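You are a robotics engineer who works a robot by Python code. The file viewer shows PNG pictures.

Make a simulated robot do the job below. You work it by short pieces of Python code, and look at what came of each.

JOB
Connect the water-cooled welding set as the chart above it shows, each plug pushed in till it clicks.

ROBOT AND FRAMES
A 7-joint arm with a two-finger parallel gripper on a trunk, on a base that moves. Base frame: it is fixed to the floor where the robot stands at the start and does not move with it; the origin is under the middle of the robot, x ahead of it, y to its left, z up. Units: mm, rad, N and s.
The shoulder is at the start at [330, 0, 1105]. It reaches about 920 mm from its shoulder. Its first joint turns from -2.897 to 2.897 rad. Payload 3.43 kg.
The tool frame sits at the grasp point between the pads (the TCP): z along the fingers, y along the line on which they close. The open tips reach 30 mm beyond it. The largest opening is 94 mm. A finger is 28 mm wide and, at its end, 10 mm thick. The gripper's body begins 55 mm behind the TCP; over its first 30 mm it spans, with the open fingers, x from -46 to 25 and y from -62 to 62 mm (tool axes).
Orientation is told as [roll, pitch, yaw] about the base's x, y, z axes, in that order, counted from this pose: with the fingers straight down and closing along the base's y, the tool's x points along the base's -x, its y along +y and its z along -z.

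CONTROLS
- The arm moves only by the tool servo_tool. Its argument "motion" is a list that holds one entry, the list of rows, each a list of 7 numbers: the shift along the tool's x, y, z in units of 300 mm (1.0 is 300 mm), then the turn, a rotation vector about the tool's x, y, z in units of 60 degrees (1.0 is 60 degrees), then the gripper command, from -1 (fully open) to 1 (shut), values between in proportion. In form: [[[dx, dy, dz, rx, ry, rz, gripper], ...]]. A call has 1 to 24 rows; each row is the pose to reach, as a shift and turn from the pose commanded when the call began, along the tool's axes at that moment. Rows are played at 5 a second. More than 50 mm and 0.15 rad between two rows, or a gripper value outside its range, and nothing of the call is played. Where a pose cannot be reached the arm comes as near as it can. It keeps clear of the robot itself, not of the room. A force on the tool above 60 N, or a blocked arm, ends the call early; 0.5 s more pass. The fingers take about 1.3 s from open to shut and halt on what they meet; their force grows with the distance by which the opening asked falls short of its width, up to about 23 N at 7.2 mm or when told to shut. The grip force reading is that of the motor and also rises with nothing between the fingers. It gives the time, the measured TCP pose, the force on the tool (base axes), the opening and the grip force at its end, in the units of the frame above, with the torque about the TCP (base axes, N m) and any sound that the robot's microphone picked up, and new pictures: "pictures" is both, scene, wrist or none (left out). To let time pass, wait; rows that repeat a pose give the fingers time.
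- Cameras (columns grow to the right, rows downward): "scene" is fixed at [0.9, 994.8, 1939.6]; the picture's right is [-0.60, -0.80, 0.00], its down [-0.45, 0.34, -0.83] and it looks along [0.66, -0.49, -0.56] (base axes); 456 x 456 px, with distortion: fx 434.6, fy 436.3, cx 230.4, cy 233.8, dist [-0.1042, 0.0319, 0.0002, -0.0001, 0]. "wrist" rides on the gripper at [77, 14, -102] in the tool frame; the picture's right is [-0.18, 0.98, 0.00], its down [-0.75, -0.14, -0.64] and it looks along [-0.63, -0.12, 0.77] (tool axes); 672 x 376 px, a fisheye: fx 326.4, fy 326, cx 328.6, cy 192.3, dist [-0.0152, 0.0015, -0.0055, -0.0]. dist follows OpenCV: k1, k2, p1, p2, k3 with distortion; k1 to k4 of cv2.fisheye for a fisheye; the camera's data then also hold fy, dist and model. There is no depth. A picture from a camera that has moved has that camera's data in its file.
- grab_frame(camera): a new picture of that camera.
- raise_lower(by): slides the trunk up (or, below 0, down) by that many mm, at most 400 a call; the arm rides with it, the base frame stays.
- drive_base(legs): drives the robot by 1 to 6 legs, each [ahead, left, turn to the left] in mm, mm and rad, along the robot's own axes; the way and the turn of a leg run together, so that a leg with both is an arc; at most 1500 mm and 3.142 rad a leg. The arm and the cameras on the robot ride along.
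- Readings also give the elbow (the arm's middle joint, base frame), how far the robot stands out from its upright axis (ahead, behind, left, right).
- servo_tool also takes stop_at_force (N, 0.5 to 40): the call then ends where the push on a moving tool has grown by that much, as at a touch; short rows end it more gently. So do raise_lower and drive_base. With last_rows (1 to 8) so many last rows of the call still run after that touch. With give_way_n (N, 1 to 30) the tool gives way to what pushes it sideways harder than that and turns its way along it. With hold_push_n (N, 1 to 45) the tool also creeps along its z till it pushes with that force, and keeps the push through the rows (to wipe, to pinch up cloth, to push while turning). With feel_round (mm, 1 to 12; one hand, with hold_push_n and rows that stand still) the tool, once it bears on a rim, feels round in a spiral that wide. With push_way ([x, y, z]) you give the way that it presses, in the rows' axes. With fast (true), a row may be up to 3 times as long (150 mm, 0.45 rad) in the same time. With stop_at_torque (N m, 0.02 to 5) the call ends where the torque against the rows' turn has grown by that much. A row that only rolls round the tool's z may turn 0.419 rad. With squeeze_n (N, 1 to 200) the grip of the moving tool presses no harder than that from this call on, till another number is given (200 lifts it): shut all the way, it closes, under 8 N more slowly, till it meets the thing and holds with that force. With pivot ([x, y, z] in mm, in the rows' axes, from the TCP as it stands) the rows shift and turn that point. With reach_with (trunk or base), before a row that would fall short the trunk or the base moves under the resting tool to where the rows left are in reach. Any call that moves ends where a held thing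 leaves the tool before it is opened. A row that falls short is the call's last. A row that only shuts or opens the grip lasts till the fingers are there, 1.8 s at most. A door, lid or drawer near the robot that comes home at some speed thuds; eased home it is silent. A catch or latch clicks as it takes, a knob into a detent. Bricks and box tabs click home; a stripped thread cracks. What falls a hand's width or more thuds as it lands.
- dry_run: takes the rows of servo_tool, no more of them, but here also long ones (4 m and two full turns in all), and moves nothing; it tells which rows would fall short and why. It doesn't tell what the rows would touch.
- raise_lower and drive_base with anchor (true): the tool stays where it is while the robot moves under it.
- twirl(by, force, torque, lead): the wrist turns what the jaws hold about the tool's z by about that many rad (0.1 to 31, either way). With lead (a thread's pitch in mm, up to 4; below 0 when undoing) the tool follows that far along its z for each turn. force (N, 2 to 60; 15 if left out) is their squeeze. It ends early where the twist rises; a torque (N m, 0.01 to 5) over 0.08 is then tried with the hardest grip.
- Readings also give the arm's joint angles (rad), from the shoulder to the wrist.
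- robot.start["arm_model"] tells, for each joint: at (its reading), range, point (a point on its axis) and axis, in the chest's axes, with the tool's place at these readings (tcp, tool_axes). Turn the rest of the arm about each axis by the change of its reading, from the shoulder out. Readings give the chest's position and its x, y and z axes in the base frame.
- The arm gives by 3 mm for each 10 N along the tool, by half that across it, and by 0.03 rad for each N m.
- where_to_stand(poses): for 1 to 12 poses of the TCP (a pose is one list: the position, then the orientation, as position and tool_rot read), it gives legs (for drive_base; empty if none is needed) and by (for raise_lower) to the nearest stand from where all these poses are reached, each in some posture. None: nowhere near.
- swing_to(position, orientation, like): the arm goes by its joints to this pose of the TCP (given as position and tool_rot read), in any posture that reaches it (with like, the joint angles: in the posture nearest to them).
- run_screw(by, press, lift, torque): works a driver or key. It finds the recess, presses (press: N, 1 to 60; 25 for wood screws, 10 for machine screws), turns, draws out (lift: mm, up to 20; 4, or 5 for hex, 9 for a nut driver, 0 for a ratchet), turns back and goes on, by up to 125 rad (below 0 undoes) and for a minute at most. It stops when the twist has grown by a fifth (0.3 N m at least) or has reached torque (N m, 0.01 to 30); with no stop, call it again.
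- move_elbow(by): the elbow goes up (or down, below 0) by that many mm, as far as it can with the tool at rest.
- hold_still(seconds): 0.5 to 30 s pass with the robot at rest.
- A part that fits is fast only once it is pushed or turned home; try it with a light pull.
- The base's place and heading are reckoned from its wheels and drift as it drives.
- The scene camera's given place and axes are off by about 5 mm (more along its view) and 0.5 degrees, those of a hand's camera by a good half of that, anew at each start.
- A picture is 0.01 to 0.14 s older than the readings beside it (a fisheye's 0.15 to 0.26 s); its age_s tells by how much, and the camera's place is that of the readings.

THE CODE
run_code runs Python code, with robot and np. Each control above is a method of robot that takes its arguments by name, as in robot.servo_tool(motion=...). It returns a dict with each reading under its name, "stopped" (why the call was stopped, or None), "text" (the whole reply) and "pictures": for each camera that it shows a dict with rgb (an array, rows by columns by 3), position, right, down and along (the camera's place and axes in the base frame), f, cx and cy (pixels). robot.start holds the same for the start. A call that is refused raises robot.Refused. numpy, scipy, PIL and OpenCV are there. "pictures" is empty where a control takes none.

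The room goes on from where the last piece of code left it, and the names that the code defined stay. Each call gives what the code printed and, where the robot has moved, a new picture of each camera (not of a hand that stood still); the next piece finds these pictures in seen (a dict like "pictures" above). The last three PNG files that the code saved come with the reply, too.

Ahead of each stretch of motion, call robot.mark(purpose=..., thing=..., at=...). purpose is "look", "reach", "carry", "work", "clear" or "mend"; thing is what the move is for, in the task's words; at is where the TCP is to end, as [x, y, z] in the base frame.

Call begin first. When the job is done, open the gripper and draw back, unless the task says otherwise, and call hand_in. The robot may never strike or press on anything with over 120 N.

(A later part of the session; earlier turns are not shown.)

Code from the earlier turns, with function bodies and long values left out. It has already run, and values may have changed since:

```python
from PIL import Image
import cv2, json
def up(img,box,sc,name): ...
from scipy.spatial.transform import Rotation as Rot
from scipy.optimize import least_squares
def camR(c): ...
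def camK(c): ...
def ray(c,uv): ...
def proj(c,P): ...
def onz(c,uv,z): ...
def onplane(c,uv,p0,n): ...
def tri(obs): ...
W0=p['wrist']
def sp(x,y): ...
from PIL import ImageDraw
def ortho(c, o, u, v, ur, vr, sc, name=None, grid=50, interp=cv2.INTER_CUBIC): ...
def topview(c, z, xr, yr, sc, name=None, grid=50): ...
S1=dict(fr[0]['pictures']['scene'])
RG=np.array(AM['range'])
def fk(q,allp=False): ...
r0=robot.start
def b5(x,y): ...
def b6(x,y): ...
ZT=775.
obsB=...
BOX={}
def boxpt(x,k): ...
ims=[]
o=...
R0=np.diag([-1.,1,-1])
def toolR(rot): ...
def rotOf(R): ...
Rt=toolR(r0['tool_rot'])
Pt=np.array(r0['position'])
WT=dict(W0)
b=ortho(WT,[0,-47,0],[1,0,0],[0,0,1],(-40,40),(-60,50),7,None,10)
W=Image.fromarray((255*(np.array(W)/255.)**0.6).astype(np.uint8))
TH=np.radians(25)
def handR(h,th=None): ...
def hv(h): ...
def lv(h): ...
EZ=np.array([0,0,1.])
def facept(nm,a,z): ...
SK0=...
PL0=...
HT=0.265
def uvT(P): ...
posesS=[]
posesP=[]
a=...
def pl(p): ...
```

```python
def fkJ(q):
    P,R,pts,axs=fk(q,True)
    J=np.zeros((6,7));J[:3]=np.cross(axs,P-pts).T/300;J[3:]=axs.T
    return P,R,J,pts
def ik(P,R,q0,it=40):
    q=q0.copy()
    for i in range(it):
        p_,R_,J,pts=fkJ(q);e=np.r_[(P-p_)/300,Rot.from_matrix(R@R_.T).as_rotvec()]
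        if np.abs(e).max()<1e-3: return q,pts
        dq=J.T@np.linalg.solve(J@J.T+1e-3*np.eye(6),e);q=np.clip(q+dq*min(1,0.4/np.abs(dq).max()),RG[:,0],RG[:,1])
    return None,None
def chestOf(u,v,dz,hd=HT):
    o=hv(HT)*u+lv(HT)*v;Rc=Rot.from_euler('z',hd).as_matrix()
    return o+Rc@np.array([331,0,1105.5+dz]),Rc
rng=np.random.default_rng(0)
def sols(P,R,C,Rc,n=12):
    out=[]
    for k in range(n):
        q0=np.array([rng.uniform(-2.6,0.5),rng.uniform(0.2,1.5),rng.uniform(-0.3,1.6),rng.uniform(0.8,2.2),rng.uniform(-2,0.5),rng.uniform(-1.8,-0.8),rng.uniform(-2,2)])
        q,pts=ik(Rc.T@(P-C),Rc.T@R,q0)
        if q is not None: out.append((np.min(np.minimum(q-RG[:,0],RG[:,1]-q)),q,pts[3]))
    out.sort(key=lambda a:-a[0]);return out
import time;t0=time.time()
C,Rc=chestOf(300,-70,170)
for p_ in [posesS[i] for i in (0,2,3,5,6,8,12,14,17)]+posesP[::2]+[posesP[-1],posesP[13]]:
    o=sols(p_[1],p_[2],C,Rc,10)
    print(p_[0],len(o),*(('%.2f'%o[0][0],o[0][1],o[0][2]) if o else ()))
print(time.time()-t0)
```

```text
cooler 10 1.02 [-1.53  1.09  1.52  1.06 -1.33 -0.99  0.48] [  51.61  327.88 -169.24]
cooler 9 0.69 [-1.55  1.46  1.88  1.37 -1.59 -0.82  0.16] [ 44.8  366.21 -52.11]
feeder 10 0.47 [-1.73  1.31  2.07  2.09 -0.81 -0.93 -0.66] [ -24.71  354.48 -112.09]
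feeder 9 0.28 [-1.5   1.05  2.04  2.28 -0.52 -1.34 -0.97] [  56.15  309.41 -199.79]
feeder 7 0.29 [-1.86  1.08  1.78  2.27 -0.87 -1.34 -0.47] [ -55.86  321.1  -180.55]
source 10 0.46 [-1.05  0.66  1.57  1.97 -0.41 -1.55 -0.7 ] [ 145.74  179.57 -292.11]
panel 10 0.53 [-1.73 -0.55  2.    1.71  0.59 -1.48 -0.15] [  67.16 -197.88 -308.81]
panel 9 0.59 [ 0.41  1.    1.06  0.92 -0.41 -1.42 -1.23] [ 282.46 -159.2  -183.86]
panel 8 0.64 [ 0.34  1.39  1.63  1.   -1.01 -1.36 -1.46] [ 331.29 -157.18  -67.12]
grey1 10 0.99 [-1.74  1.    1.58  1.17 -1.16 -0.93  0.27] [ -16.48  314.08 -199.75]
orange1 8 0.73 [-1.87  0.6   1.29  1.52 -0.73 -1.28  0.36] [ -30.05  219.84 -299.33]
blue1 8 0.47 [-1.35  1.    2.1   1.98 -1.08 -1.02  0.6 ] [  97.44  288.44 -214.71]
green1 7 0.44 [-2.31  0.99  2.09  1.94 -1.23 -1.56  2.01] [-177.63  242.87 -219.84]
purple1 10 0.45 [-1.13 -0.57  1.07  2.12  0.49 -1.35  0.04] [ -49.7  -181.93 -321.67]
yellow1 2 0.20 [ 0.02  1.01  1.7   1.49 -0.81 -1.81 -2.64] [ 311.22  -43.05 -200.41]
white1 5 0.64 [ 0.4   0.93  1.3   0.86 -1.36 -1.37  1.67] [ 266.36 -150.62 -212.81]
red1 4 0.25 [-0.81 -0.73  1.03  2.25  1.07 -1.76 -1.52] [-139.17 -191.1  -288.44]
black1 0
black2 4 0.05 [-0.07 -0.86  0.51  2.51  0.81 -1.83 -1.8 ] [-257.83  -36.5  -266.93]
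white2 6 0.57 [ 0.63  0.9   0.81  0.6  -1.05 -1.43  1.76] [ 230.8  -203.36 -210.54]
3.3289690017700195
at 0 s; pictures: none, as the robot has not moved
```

```python
ST={'r':robot.start,'g':-1.}
LOG=[]
def upd(r,quiet=False):
    if 'position' in r: ST['r']=r
    for k,c in r.get('pictures',{}).items():
        ST[k]=c
        if k=='wrist': c['tcp']=cur();c['w']=ST['r']['grip_width'];LOG.append(c)
    if not quiet: print(brief(r))
    return r
def brief(r):
    ex={k:v for k,v in r.items() if k not in('stopped','text','time_s','position','tool_rot','contact_force','ft_torque','grip_width','finger_force','joint angles','elbow','trunk travel left (down, up)','robot x, y, heading','stands out','chest position','chest axes','pictures')}
    return 't=%s pos=%s rot=%s F=%s T=%s w=%s gf=%s stop=%s\n   q=%s elbow=%s chest=%s %s'%(r.get('time_s'),r.get('position'),r.get('tool_rot'),r.get('contact_force'),r.get('ft_torque'),r.get('grip_width'),r.get('finger_force'),r.get('stopped'),r.get('joint angles'),r.get('elbow'),r.get('chest position'),ex or '')
def cur(): return np.array(ST['r']['position'],float),toolR(ST['r']['tool_rot'])
def gOf(w): return float(np.clip(1-2*w/94.,-1,1))
def TB(u,v,z): return hv(HT)*u+lv(HT)*v+EZ*z
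def drive_to(u,v,hd=HT,**kw):
    x,y,h=ST['r']['robot x, y, heading'];d=TB(u,v,0)[:2]-[x,y];th=hd-h
    d=np.array([[np.cos(h),np.sin(h)],[-np.sin(h),np.cos(h)]])@d
    if abs(th)>1e-3:
        A=np.array([[np.sin(th),-(1-np.cos(th))],[1-np.cos(th),np.sin(th)]])/th;d=np.linalg.solve(A,d)
    r=upd(robot.drive_base(legs=[[float(d[0]),float(d[1]),float(th)]],**kw));print(r['robot x, y, heading'],r['stands out']);return r
def mark(pu,th,at): robot.mark(purpose=pu,thing=th,at=[round(float(a),1) for a in at])
P,R=cur()
mark('reach','welding set',TB(270+359,-40+412,1034+160))
drive_to(270,-40)
upd(robot.raise_lower(by=160))
```

```text
t=2.4 pos=[497.8, 526.1, 1032.8] rot=[-0.001, 0.0, 0.275] F=[0.5, 0.5, 0.0] T=[0.0, -0.03, 0.0] w=94.1 gf=0.1 stop=None
   q=[-2.367, 1.506, 1.133, 1.833, -1.623, -2.011, 0.534] elbow=[277.6, 331.8, 1094.8] chest=[583.9, 121.6, 1104.4] 
[265.2, 30.9, 0.276] [536.0, 450.0, 521.0, 310.0]
t=5.0 pos=[498.0, 525.7, 1192.0] rot=[0.001, -0.001, 0.274] F=[0.7, 0.6, -0.5] T=[0.01, 0.0, 0.0] w=94.1 gf=0.1 stop=None
   q=[-2.365, 1.51, 1.133, 1.831, -1.625, -2.011, 0.536] elbow=[274.1, 330.5, 1256.7] chest=[583.2, 121.7, 1262.2]
at 5 s; pictures: scene, wrist
```

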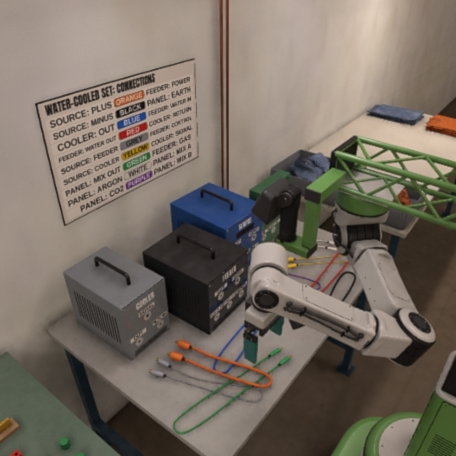

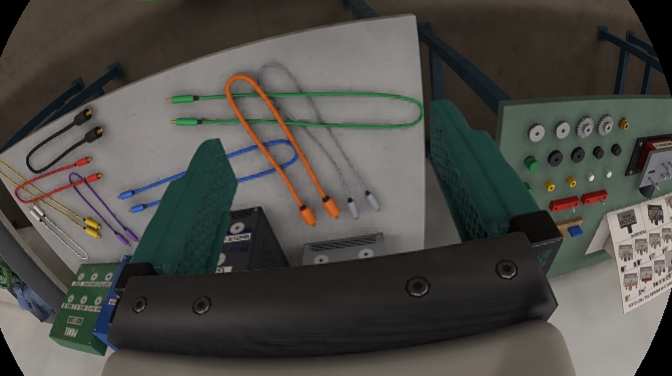

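```python
from scipy.spatial.transform import Slerp
from scipy.ndimage import gaussian_filter1d
def plan(wps,step=40.,astep=0.125,blend=25.,start=None,ease=True):
    """wps: list of (P,R,width or None). Returns dense list of (P,R,g) rows on a blended path."""
    P0,R0_=start if start is not None else cur()
    pts=[(P0,R0_,ST['g'])]
    for P,R,w in wps: pts.append((np.array(P,float),R if R is not None else pts[-1][1],pts[-1][2] if w is None else gOf(w)))
    k=step/astep;Ps=[];Qs=[];Gs=[]
    for a,b in zip(pts[:-1],pts[1:]):
        rv=Rot.from_matrix(a[1].T@b[1]).as_rotvec();L=max(np.linalg.norm(b[0]-a[0]),np.linalg.norm(rv)*k,1e-3);n=max(1,int(np.ceil(L)))
        t=np.arange(n)/n
        Ps.append(a[0]+t[:,None]*(b[0]-a[0]));Qs.append((Rot.from_matrix(a[1])*Rot.from_rotvec(t[:,None]*rv)).as_quat());Gs.append(a[2]+t*(b[2]-a[2]))
    Ps=np.vstack(Ps+[pts[-1][0][None]]);Qs=np.vstack(Qs+[Rot.from_matrix(pts[-1][1]).as_quat()[None]]);Gs=np.r_[np.concatenate(Gs),pts[-1][2]]
    for i in range(1,len(Qs)):
        if Qs[i]@Qs[i-1]<0: Qs[i]*=-1
    if blend and len(wps)>1:
        m=min(int(blend*2),len(Ps)-1)
        def sm(A):
            B=np.vstack([2*A[0]-A[m:0:-1],A,2*A[-1]-A[-2:-m-2:-1]]);return gaussian_filter1d(B,blend/2,axis=0,truncate=min(4,m/(blend/2)))[m:-m]
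        Ps=sm(Ps);Qs=sm(Qs);Qs/=np.linalg.norm(Qs,axis=1)[:,None]
    Rs=Rot.from_quat(Qs)
    ds=np.maximum(np.linalg.norm(np.diff(Ps,axis=0),axis=1),(Rs[:-1].inv()*Rs[1:]).magnitude()*k);s=np.r_[0,np.cumsum(ds+1e-9)]
    n=max(1,int(np.ceil(s[-1]/step)))
    if ease and s[-1]>step*0.6:
        n=max(2,int(np.ceil(s[-1]/step+1.1)));w=np.ones(n);w[0]=0.5;w[-1]=0.4
    else: w=np.ones(n)
    ss=np.cumsum(w)/w.sum()*s[-1];out=[]
    for x in ss:
        j=min(np.searchsorted(s,x-1e-9),len(s)-1);i=max(j-1,0);f=np.clip((x-s[i])/max(s[j]-s[i],1e-12),0,1)
        q=Qs[i]*(1-f)+Qs[j]*f
        out.append((Ps[i]*(1-f)+Ps[j]*f,Rot.from_quat(q).as_matrix(),float(Gs[i]*(1-f)+Gs[j]*f)))
    return out
def rowsOf(path,ref=None):
    P0,R0_=ref if ref is not None else cur()
    return [[float(a) for a in list(R0_.T@(P-P0)/300)+list(Rot.from_matrix(R0_.T@R).as_rotvec()/np.radians(60))+[np.clip(g,-1,1)]] for P,R,g in path]
def preview(path,show=True):
    r=ST['r'];C=np.array(r['chest position']);Rc=np.array(r['chest axes']).T;q=np.array(r['joint angles']);worst=9;ez=9999
    for P,R,g in path:
        q2,pts=ik(Rc.T@(P-C),Rc.T@R,q)
        if q2 is None: print('own IK fails at',P,q);return
        q=q2;worst=min(worst,np.min(np.minimum(q-RG[:,0],RG[:,1]-q)));ez=min(ez,(Rc@pts[3]+C)[2])
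    if show: print('rows',len(path),'end q',q,'margin %.2f'%worst,'lowest elbow %.0f'%ez)
def dry(path):
    idx=np.unique(np.linspace(0,len(path)-1,min(24,len(path))).round().astype(int))
    t=robot.dry_run(motion=[rowsOf([path[i] for i in idx])])['text'];return t
def play(path,pictures='both',check=True,**kw):
    if check:
        t=dry(path)
        if 'every row is in reach' not in t: print('DRY:',t);raise RuntimeError('not in reach')
    n=len(path);k=int(np.ceil(n/24));sz=int(np.ceil(n/k));ref=cur()
    for i in range(0,n,sz):
        ch=path[i:i+sz];last=i+sz>=n
        a=dict(kw)
        if last and pictures: a['pictures']=pictures
        r=robot.servo_tool(motion=[rowsOf(ch,ref)],**a);ST['g']=ch[-1][2];upd(r,quiet=not(last or r['stopped']))
        if r['stopped']: return r
        ref=(ch[-1][0],ch[-1][1])
    return r
def snap(n=1):
    cs=[robot.grab_frame(camera='wrist')['pictures']['wrist'] for i in range(n)]
    c=dict(cs[-1]);c['rgb']=np.mean([a['rgb'].astype(float) for a in cs],0).round().astype(np.uint8);c['tcp']=cur();c['w']=ST['r']['grip_width'];ST['wrist']=c;LOG.append(c);return c
def wshow(c,name='w.png',box=None,sc=2.2,gam=0.8):
    im=(255*(c['rgb']/255.)**gam).astype(np.uint8);im=Image.fromarray(im)
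    if box: im=im.crop(box)
    im=im.resize((int(im.width*sc),int(im.height*sc)),Image.LANCZOS).rotate(180);im.save(name)
W1=snap(3)
SC1=robot.grab_frame(camera='scene')['pictures']['scene']
T=TB(845,250,1000);R=handR(HT-0.2,np.radians(45))
path=plan([(T,R,94)]);preview(path)
mark('look','socket labels',T)
play(path)
W2=snap(3);wshow(W2)
```

```text
rows 10 end q [-2.39  0.74  1.45  2.12 -1.33 -1.41  0.63] margin 0.03 lowest elbow 990
t=7.4 pos=[750.3, 462.5, 1000.1] rot=[-0.002, -0.784, 0.069] F=[0.6, -0.6, 0.6] T=[0.01, 0.01, -0.03] w=94.1 gf=0.1 stop=None
   q=[-2.395, 0.887, 1.566, 2.119, -1.395, -1.248, 0.588] elbow=[343.0, 284.5, 1034.5] chest=[584.1, 120.3, 1264.5] {"joints allow a turn about the tool's z of": [2.443, -3.665]}
at 7 s; pictures: scene, wrist, w.png
```

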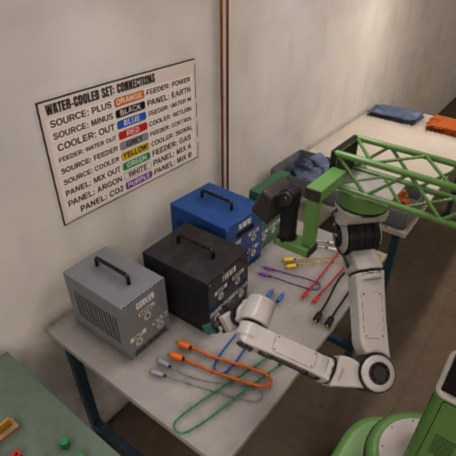

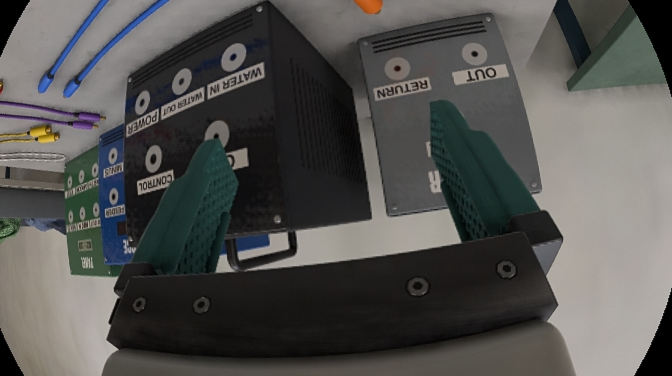

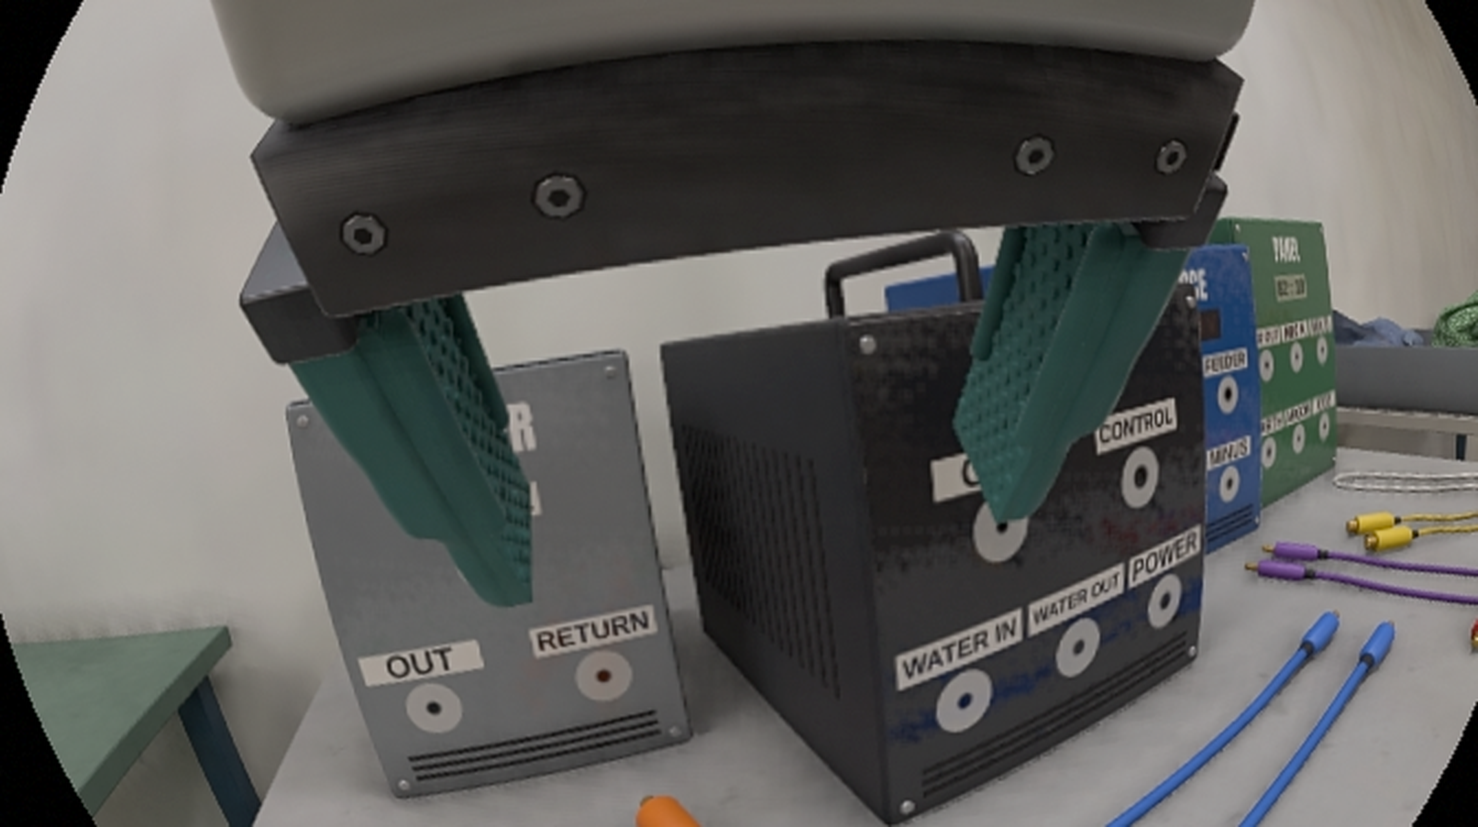

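```python
W2=snap(10)
def faceview(c,nm,sc=2,grid=50,ar=(-10,250),zr=(10,200)):
    x=BOX[nm];return ortho(c,boxpt(x,(0,0,0)),-lv(x[2]),[0,0,-1],ar,(-zr[1],-zr[0]),sc,None,grid)
def tile(ims,name,cols=None):
    cols=cols or len(ims);w=max(i.width for i in ims);h=max(i.height for i in ims);rows=int(np.ceil(len(ims)/cols))
    W=Image.new('RGB',(w*cols,h*rows))
    for k,i in enumerate(ims):W.paste(i,(k%cols*w,k//cols*h))
    W.save(name)
tile([faceview(W2,n,2.5) for n in BOX],'fronts.png',2)
topview(W1,783,(480,1300),(-650,800),1.05,'top.png',100)
```

```text
at 7 s; pictures: fronts.png, top.png
```

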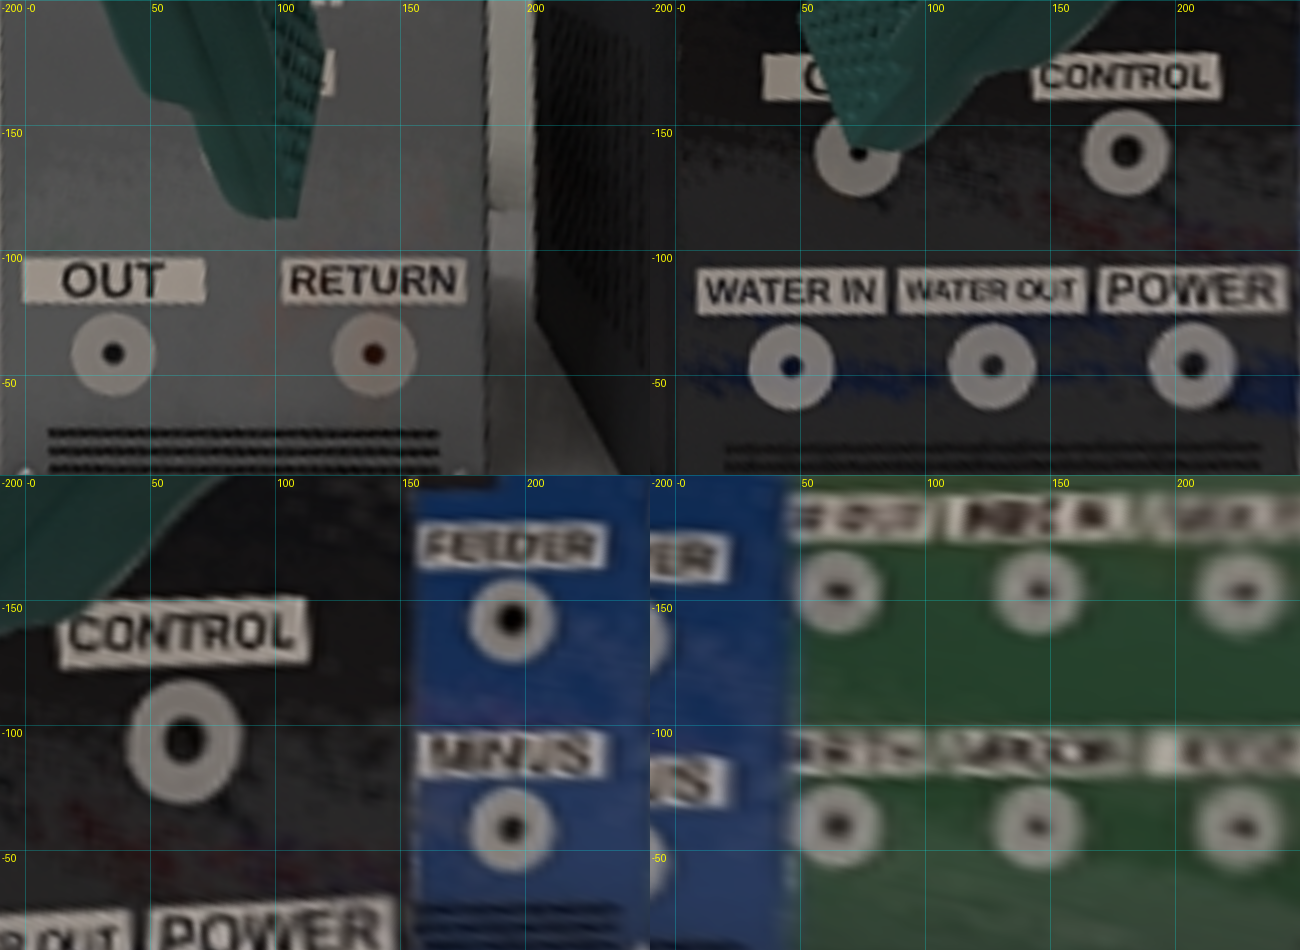

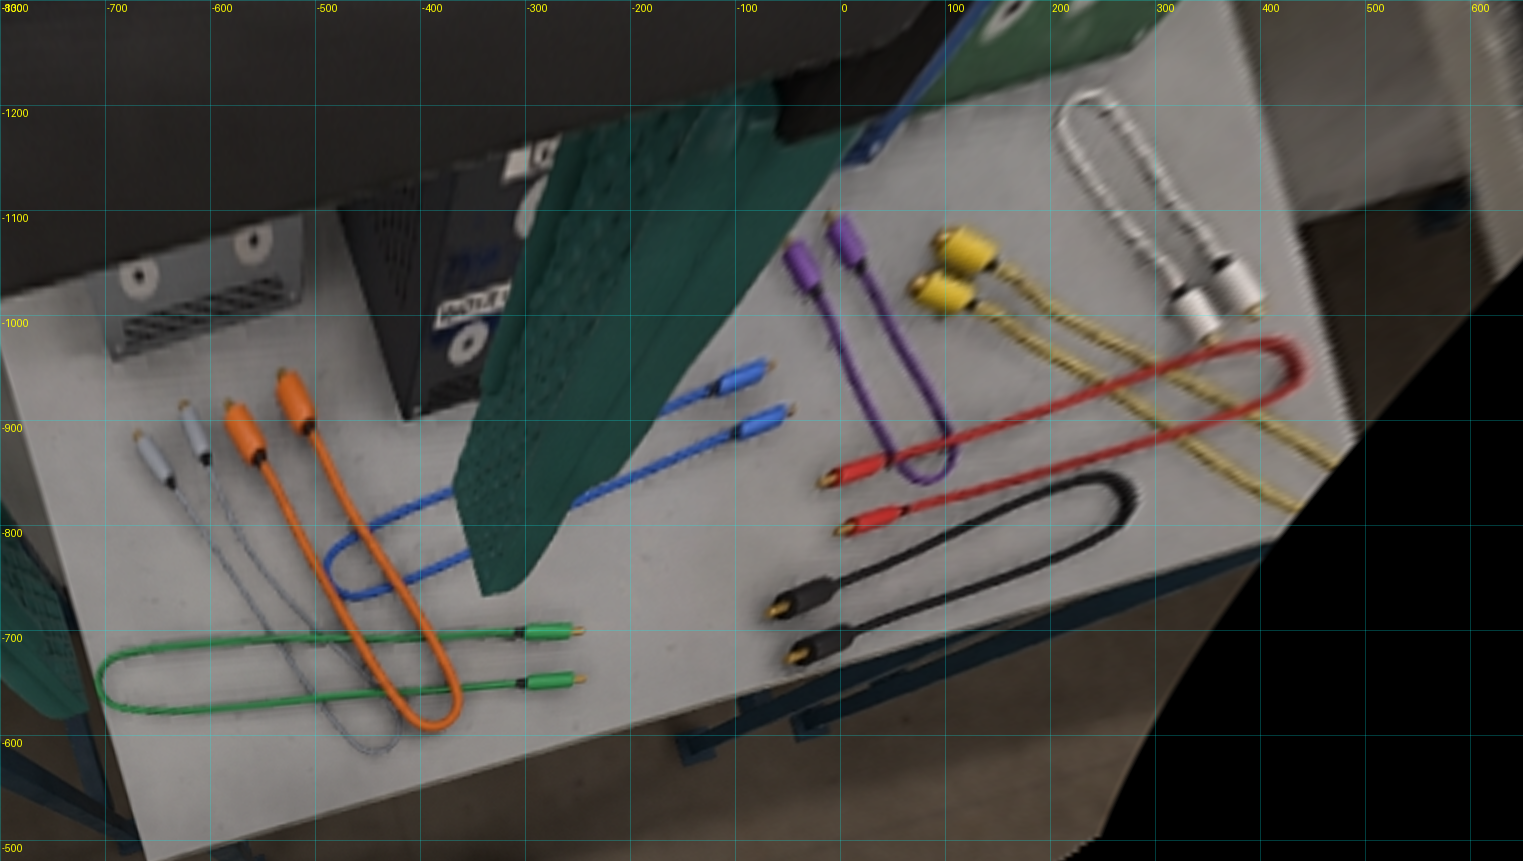

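```python
TH=np.radians(22)
def local_top(c,P,h,z,sc=6,ar=(-45,45),br=(-70,60),grid=10):
    # plug frame view: picture up = plug's tip direction, right = plug's right
    return ortho(c,[P[0],P[1],z],-lv(h),-hv(h),ar,br,sc,None,grid)
ims=[]
for c in (W1,S1):
    ims.append(local_top(c,(916,517),np.radians(24),787,5,(-90,45),(-60,60)))
tile(ims,'pl.png')
wshow(W2,'w.png',(100,0,520,180),3.5)
```

```text
at 7 s; pictures: pl.png, w.png
```

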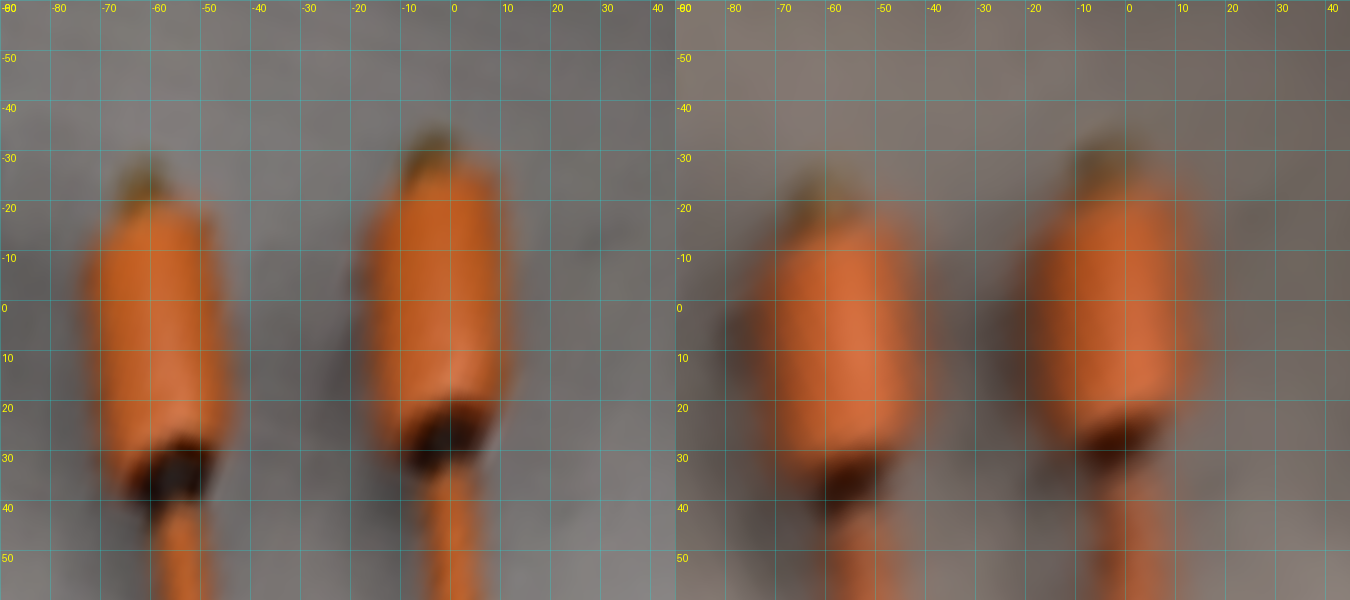

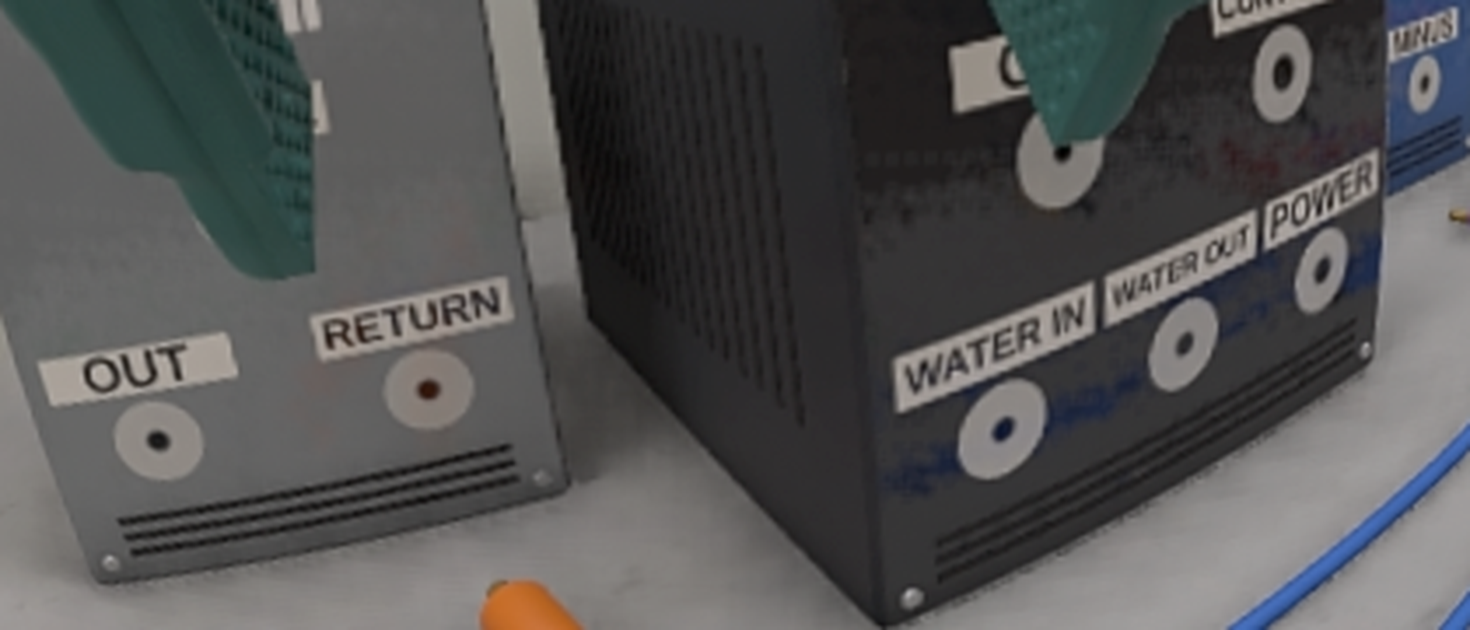

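```python
h=np.radians(26);c0=np.array([916,518,0.])
T=c0-hv(h)*20+EZ*(ZT+37+60)
path=plan([(T,handR(h),46)]);preview(path)
mark('reach','orange lead, first plug',c0-hv(h)*5+EZ*(ZT+37))
play(path)
W3=snap(4);wshow(W3)
tile([local_top(W3,c0,h,787,6,(-90,45),(-60,60)),faceview(W3,'cooler',3,50,(-10,200),(-20,150))],'pl.png')
```

```text
rows 7 end q [-1.69  0.88  1.47  1.73 -0.85 -1.36 -0.12] margin 0.46 lowest elbow 1030
t=9.4 pos=[897.3, 507.6, 872.6] rot=[-0.001, -0.387, 0.451] F=[-0.3, 0.2, 0.0] T=[-0.01, 0.0, 0.01] w=45.5 gf=0.0 stop=None
   q=[-1.693, 0.869, 1.468, 1.738, -0.84, -1.374, -0.117] elbow=[508.1, 398.2, 1028.4] chest=[582.6, 122.3, 1264.3] {"joints allow a turn about the tool's z of": [3.142, -3.491]}
at 9 s; pictures: scene, wrist, w.png, pl.png
```

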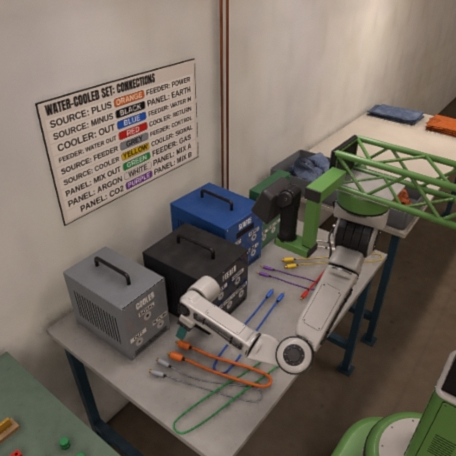

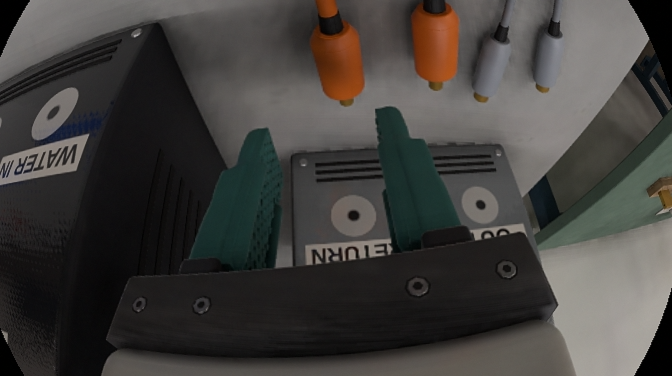

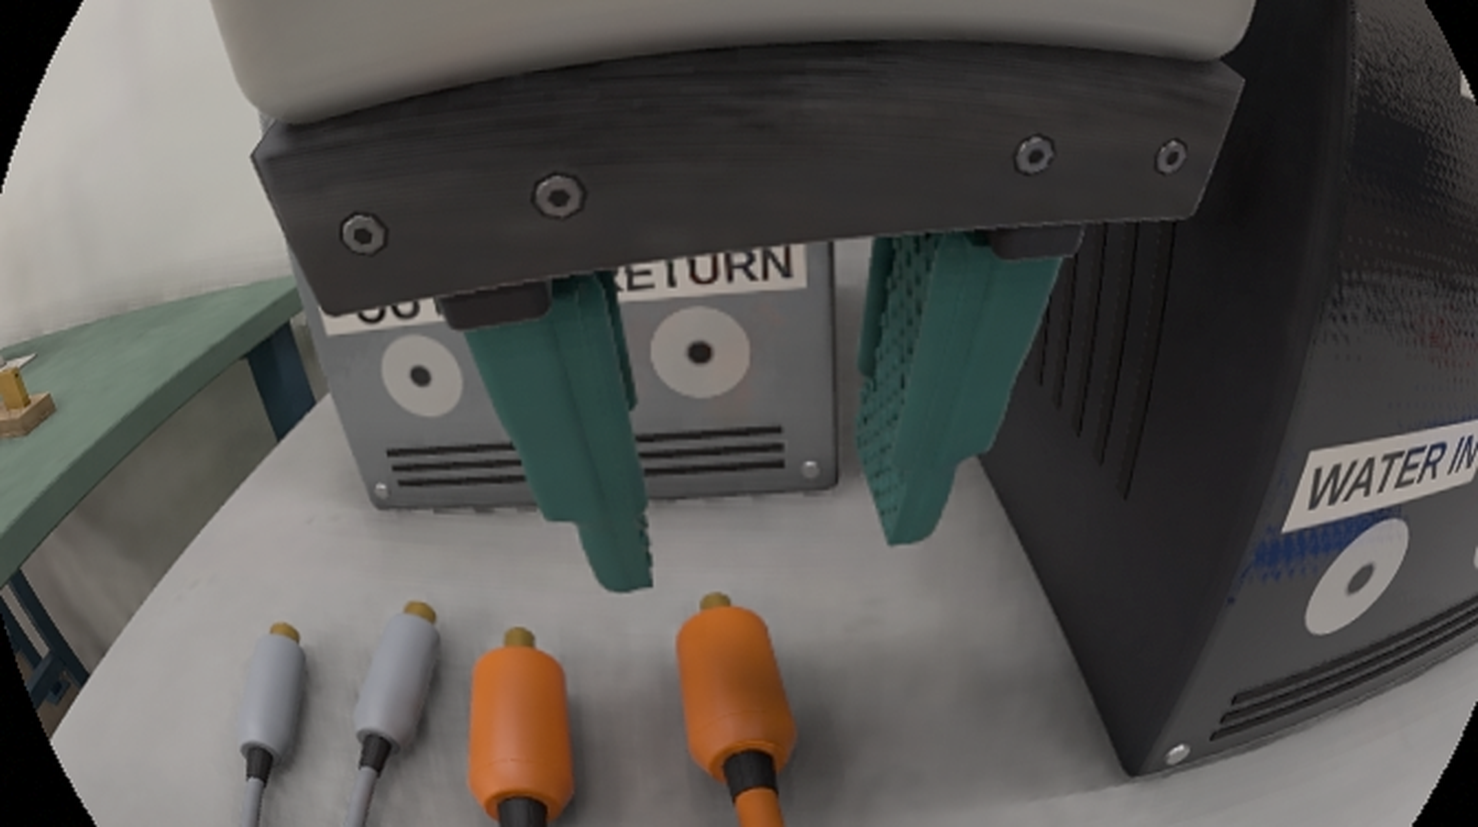

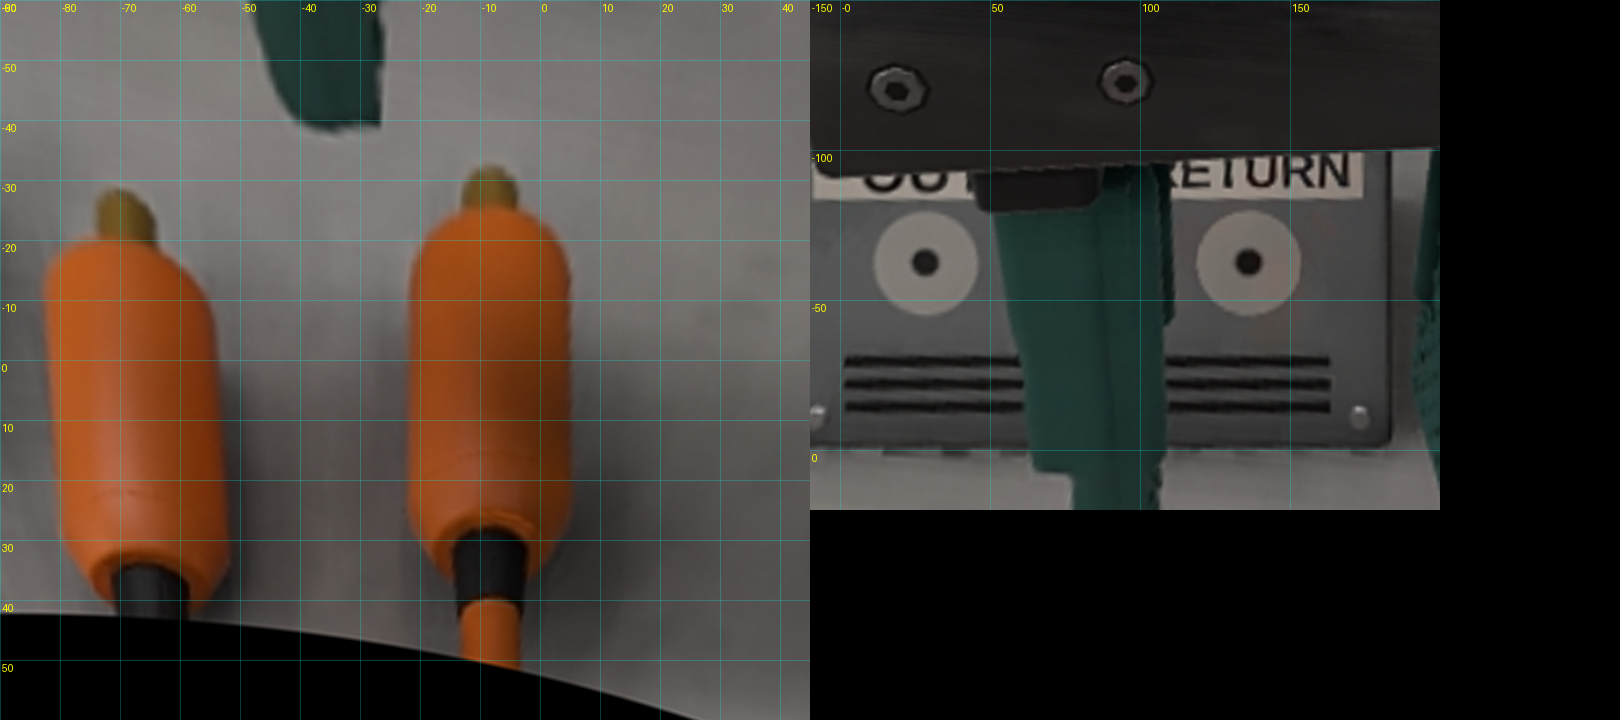

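```python
def inTool(c):
    P,R=c['tcp'];return R.T@(np.array(c['position'])-P),R.T@camR(c)
W0['tcp']=(Pt,Rt);W0['w']=94.1
Rn=inTool(W0)[1]
for c in [W0]+LOG:
    a,b=inTool(c);print(a,np.degrees(Rot.from_matrix(Rn.T@b).as_rotvec()),c['tcp'][0],c['position'],c['age_s'])
for i in range(3):
    c=robot.grab_frame(camera='wrist')['pictures']['wrist'];print(c['position'],c['along']*1000)
```

```text
[  78.42   13.82 -101.62] [0. 0. 0.] [ 359.   412.3 1033.9] [ 280.7  426.2 1135.6] 0.177
[  77.6    16.33 -103.16] [ 0.01 -0.06 -0.12] [ 498.   525.7 1192. ] [ 418.8  520.3 1295.1] 0.186
[  77.12   14.88 -102.36] [-0.06 -0.04  0.11] [ 750.3  462.5 1000.1] [ 622.7  468.8 1018.1] 0.185
[  77.12   14.88 -102.36] [-0.06 -0.04  0.11] [ 750.3  462.5 1000.1] [ 622.7  468.8 1018.1] 0.185
[  77.12   14.88 -102.36] [-0.06 -0.04  0.11] [ 750.3  462.5 1000.1] [ 622.7  468.8 1018.1] 0.185
[  76.05   14.57 -102.82] [ 0.15 -0.04 -0.04] [897.3 507.6 872.6] [792.6 473.2 939.1] 0.159
[  76.05   14.57 -102.82] [ 0.15 -0.04 -0.04] [897.3 507.6 872.6] [792.6 473.2 939.1] 0.159
[792.6 473.2 939.1] [ 837.2  273.4 -473.6]
[792.6 473.2 939.1] [ 837.2  273.4 -473.6]
[792.6 473.2 939.1] [ 837.2  273.4 -473.6]
at 9 s; pictures: none, as the robot has not moved
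```

```python
from scipy.ndimage import map_coordinates, gaussian_filter
def fitcirc(x,y):
    A=np.c_[2*x,2*y,np.ones(len(x))];s=np.linalg.lstsq(A,x*x+y*y,rcond=None)[0];return s[0],s[1],np.sqrt(s[2]+s[0]**2+s[1]**2)
def ring(c,P,h,search=8,r0=16.,dbg=False):
    """centre pixel of a socket ring near 3D point P on a face of heading h"""
    sc=4;E=r0+search+8;a=np.arange(-E,E,1/sc);A,B=np.meshgrid(a,a)
    PP=P+A[...,None]*(-lv(h))+B[...,None]*(-EZ);uv=proj(c,PP.reshape(-1,3)).reshape(A.shape+(2,)).astype(np.float32)
    im=cv2.remap(c['rgb'].astype(np.float32),uv[...,0],uv[...,1],cv2.INTER_CUBIC)
    g=im[...,0]**1.5/16  # red channel: ring is brighter than all faces
    an=np.linspace(0,2*np.pi,72,endpoint=False);cs,sn=np.cos(an),np.sin(an)
    S=lambda x,y,G=g:map_coordinates(G,[(y+E)*sc,(x+E)*sc],order=1,mode='nearest')
    best=None
    cand=np.arange(-search,search+.1,1.);CX,CY=np.meshgrid(cand,cand)
    for r in (r0*0.93,r0,r0*1.07):
        d=S(CX[...,None]+(r-1.5)*cs,CY[...,None]+(r-1.5)*sn)-S(CX[...,None]+(r+1.5)*cs,CY[...,None]+(r+1.5)*sn)
        sco=np.clip(d,-5,15).mean(-1);i=np.unravel_index(sco.argmax(),sco.shape)
        if best is None or sco[i]>best[0]:best=(sco[i],CX[i],CY[i],r)
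    _,x0,y0,r=best
    for it in range(3):
        rr=np.arange(r-2.6,r+2.6,0.1);pr=S(x0+rr[None]*cs[:,None],y0+rr[None]*sn[:,None])
        gr=-np.gradient(gaussian_filter1d(pr,3,axis=1,mode='nearest'),axis=1);gr=np.clip(gr,0,None)**3+1e-12
        re=(gr*rr).sum(1)/gr.sum(1);st=pr[:,:6].mean(1)-pr[:,-6:].mean(1)
        ins=np.array([S(x0+(r-3)*cs,y0+(r-3)*sn,im[...,k]) for k in range(3)]).T
        ok=(st>4)&(ins[:,0]>0.85*ins[:,1])&(ins[:,0]<1.3*ins[:,2]+8)
        if ok.sum()<10: return None
        x,y=x0+re*cs,y0+re*sn
        if ok.sum()>55:
            k=ok.copy()
            for j in range(3):
                M=np.c_[np.ones(72),cs,sn,np.cos(2*an),np.sin(2*an)];co=np.linalg.lstsq(M[k],re[k],rcond=None)[0];e=re-M@co;k=ok&(np.abs(e)<max(0.25,2.5*np.median(np.abs(e[ok]))*1.48))
            x0,y0,r=x0+co[1],y0+co[2],co[0]
        else:
            k=ok.copy()
            for j in range(4):
                x1,y1,r1=fitcirc(x[k],y[k]);e=np.hypot(x-x1,y-y1)-r1;k=ok&(np.abs(e)<max(0.25,2*np.median(np.abs(e[ok]))*1.48))
            x0,y0,r=x1,y1,r1
            if abs(r-r0)>3.5: return None
    Q=P-lv(h)*x0-EZ*y0
    out=dict(uv=proj(c,Q),off=(x0,-y0),r=r,n=int(k.sum()),rms=float(np.sqrt(np.mean(e[k]**2))),Q=Q)
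    if dbg:
        I=Image.fromarray(np.clip(im*1.3,0,255).astype(np.uint8));d=ImageDraw.Draw(I)
        for xx,yy,kk in zip(x,y,k): d.point([((xx+E)*sc,(yy+E)*sc)],fill='red' if kk else 'blue')
        d.line([((x0+E)*sc-6,(y0+E)*sc),((x0+E)*sc+6,(y0+E)*sc)],fill='red');d.line([((x0+E)*sc,(y0+E)*sc-6),((x0+E)*sc,(y0+E)*sc+6)],fill='red');out['im']=I
    return out
init={('W2','cooler','OUT'):(35,58),('W2','cooler','RETURN'):(139,58),('W2','feeder','WATER IN'):(46,53),('W2','feeder','WATER OUT'):(126,54),('W2','feeder','POWER'):(207,54),('W2','feeder','CONTROL'):(180,139),('W2','feeder','GAS'):(73,138),
('W2','source','FEEDER'):(195,142),('W2','source','MINUS'):(195,58),('W2','panel','EARTH'):(65,59),('W2','panel','ARGON'):(145,59),('W2','panel','CO2'):(225,59),('W2','panel','MIX OUT'):(65,153),('W2','panel','MIX A'):(145,153),('W2','panel','MIX B'):(226,153),
('W3','cooler','OUT'):(28,62),('W3','cooler','RETURN'):(136,62)}
PIC={'W1':W1,'W2':W2,'W3':W3}
OBS=[];ims=[]
for (pn,b,s),(a,z) in init.items():
    o=ring(PIC[pn],facept(b,a,z),BOX[b][2],5,17.2,True)
    if o: print(pn,b,s,o['uv'],np.round(o['off'],1),'r %.2f n %d rms %.2f'%(o['r'],o['n'],o['rms']));ims.append(o['im']);OBS.append((pn,b,s,o['uv'],o['n']))
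tile(ims,'rings.png',6)
tile([faceview(W3,'feeder',2.5,50,(-30,230),(-20,150)),faceview(W1,'feeder',2.5,50,(-30,230),(-20,150)),faceview(W1,'cooler',2.5,50,(-30,230),(-20,150)),faceview(W1,'panel',2.5,50,(0,260),(20,190))],'fronts.png',2)
```

```text
W2 cooler OUT [474.14  53.37] [0.2 0.5] r 16.61 n 72 rms 0.12
W2 cooler RETURN [396.88  68.06] [0.5 0.4] r 16.62 n 72 rms 0.19
W2 feeder WATER IN [232.87  56.6 ] [0.4 0.3] r 16.91 n 69 rms 0.14
W2 feeder WATER OUT [181.08  81.02] [ 0.7 -0.3] r 16.89 n 67 rms 0.19
W2 feeder POWER [141.72 102.24] [-0.1  0. ] r 16.79 n 67 rms 0.15
W2 feeder CONTROL [152.92 158.38] [0.2 0.2] r 16.90 n 68 rms 0.15
code15:10: RuntimeWarning: invalid value encountered in power
  g=im[...,0]**1.5/16  # red channel: ring is brighter than all faces
W2 feeder GAS [216.06 135.84] [-0.1  0.8] r 16.91 n 44 rms 0.11
W2 source FEEDER [113.15 196.01] [-0.4 -0. ] r 16.24 n 72 rms 0.15
W2 source MINUS [112.45 155.54] [-0.6  0.4] r 16.17 n 72 rms 0.18
W2 panel EARTH [ 94.67 169.77] [-1.1  1. ] r 16.34 n 71 rms 0.28
W2 panel ARGON [ 81.01 176.09] [-0.6  0.6] r 16.32 n 70 rms 0.23
W2 panel CO2 [ 69.47 181.73] [-0.1  0.5] r 15.72 n 70 rms 0.20
W2 panel MIX OUT [ 95.66 209.37] [-0.6  0.5] r 16.24 n 71 rms 0.15
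W2 panel MIX A [ 82.   213.12] [-0.2  0.4] r 16.26 n 62 rms 0.13
W2 panel MIX B [ 70.46 216.19] [-0.9 -0.2] r 15.55 n 69 rms 0.26
W3 cooler OUT [480.   204.15] [0.5 0.4] r 17.22 n 72 rms 0.08
W3 cooler RETURN [353.09 214.77] [0.2 0.5] r 17.31 n 72 rms 0.14
at 9 s; pictures: rings.png, fronts.png
```

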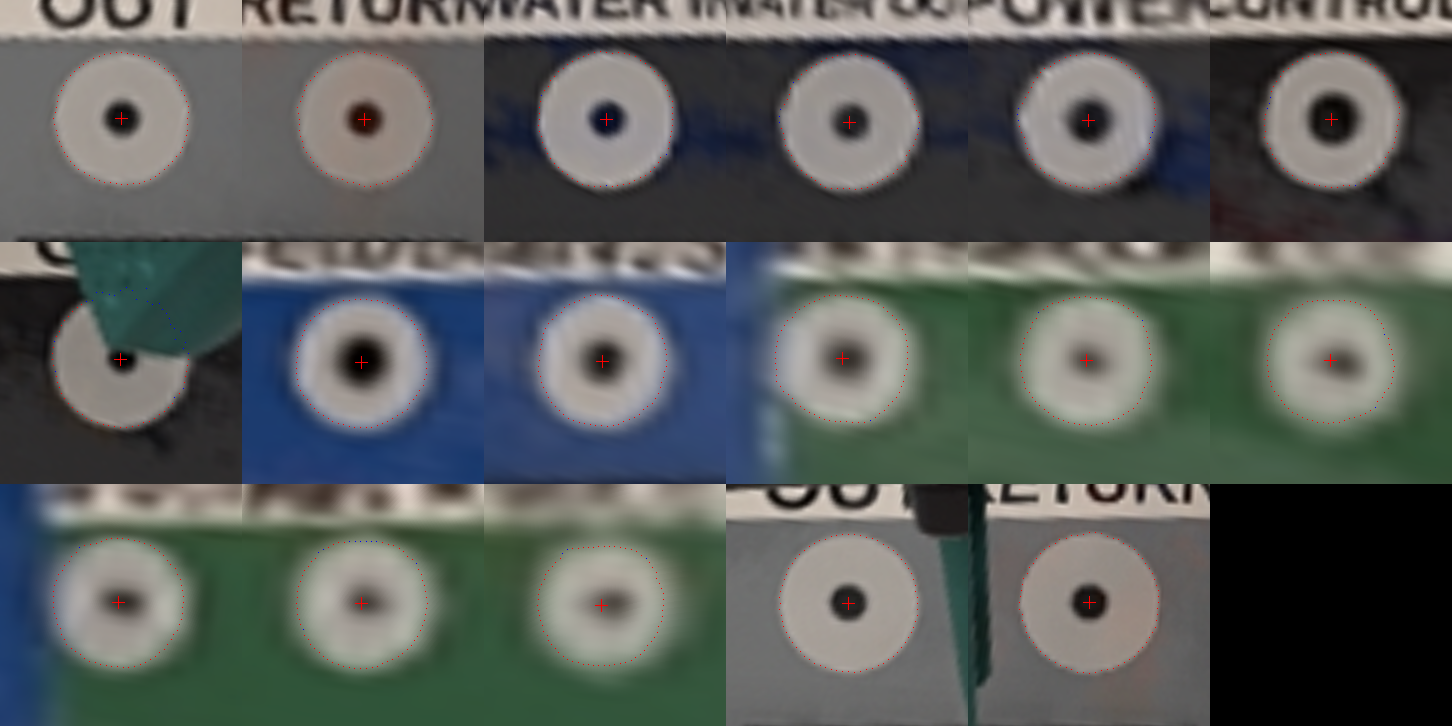

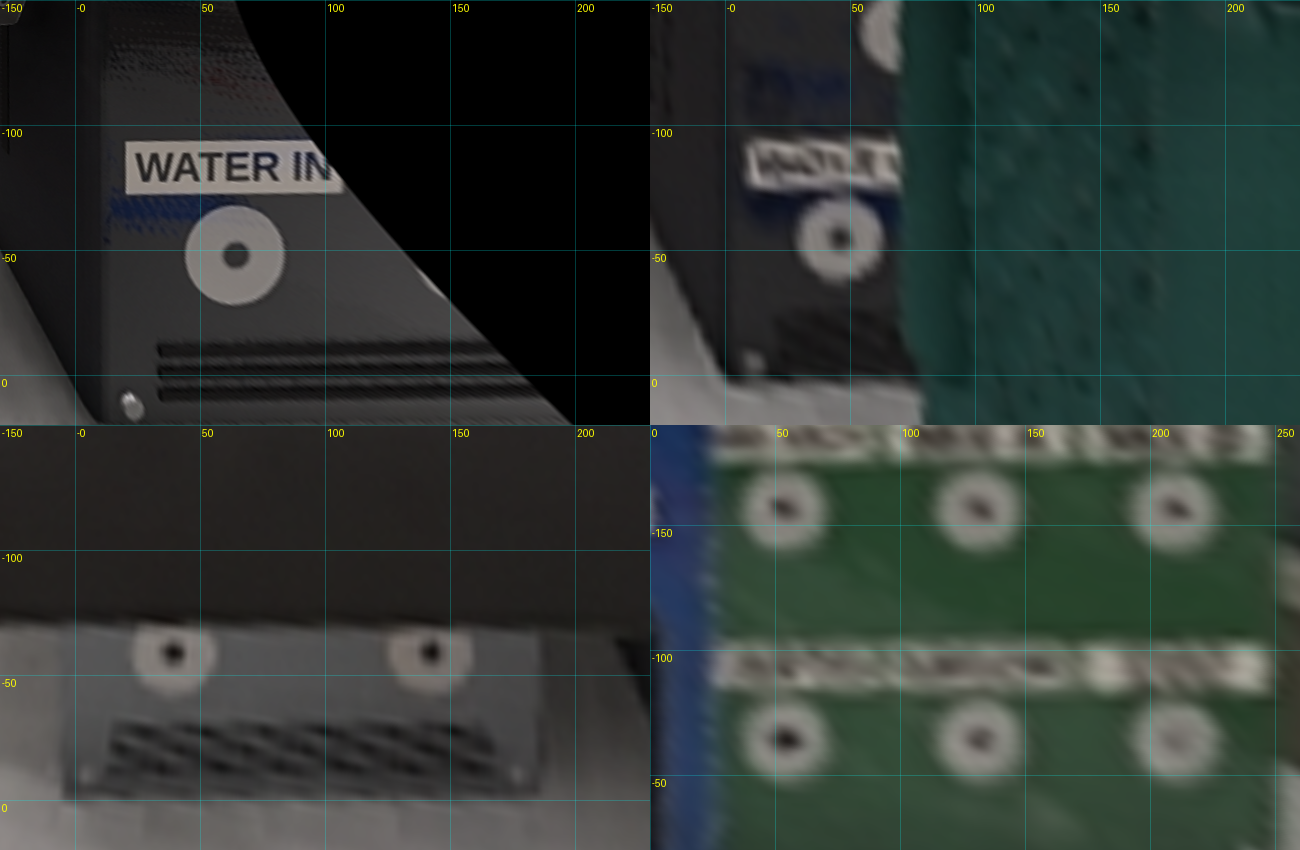

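```python
def zoom(c,box,sc=10,gam=0.6,grid=10):
    im=Image.fromarray((255*(c['rgb']/255.)**gam).astype(np.uint8)).crop(box);im=im.resize((im.width*sc,im.height*sc),Image.BICUBIC);d=ImageDraw.Draw(im,'RGBA')
    if grid:
        for x in range(int(np.ceil(box[0]/grid)*grid),box[2],grid):
            X=(x-box[0]+.5)*sc;d.line([(X,0),(X,im.height)],fill=(0,255,255,50));d.text((X+2,2),str(x),fill='yellow')
        for y in range(int(np.ceil(box[1]/grid)*grid),box[3],grid):
            Y=(y-box[1]+.5)*sc;d.line([(0,Y),(im.width,Y)],fill=(0,255,255,50));d.text((2,Y+2),str(y),fill='yellow')
    return im
tile([zoom(W1,(185,128,255,198),8),zoom(W1,(415,90,485,160),8),zoom(W3,(230,118,300,188),8),zoom(W3,(360,96,430,166),8)],'fing.png',2)
```

```text
at 9 s; pictures: fing.png
```

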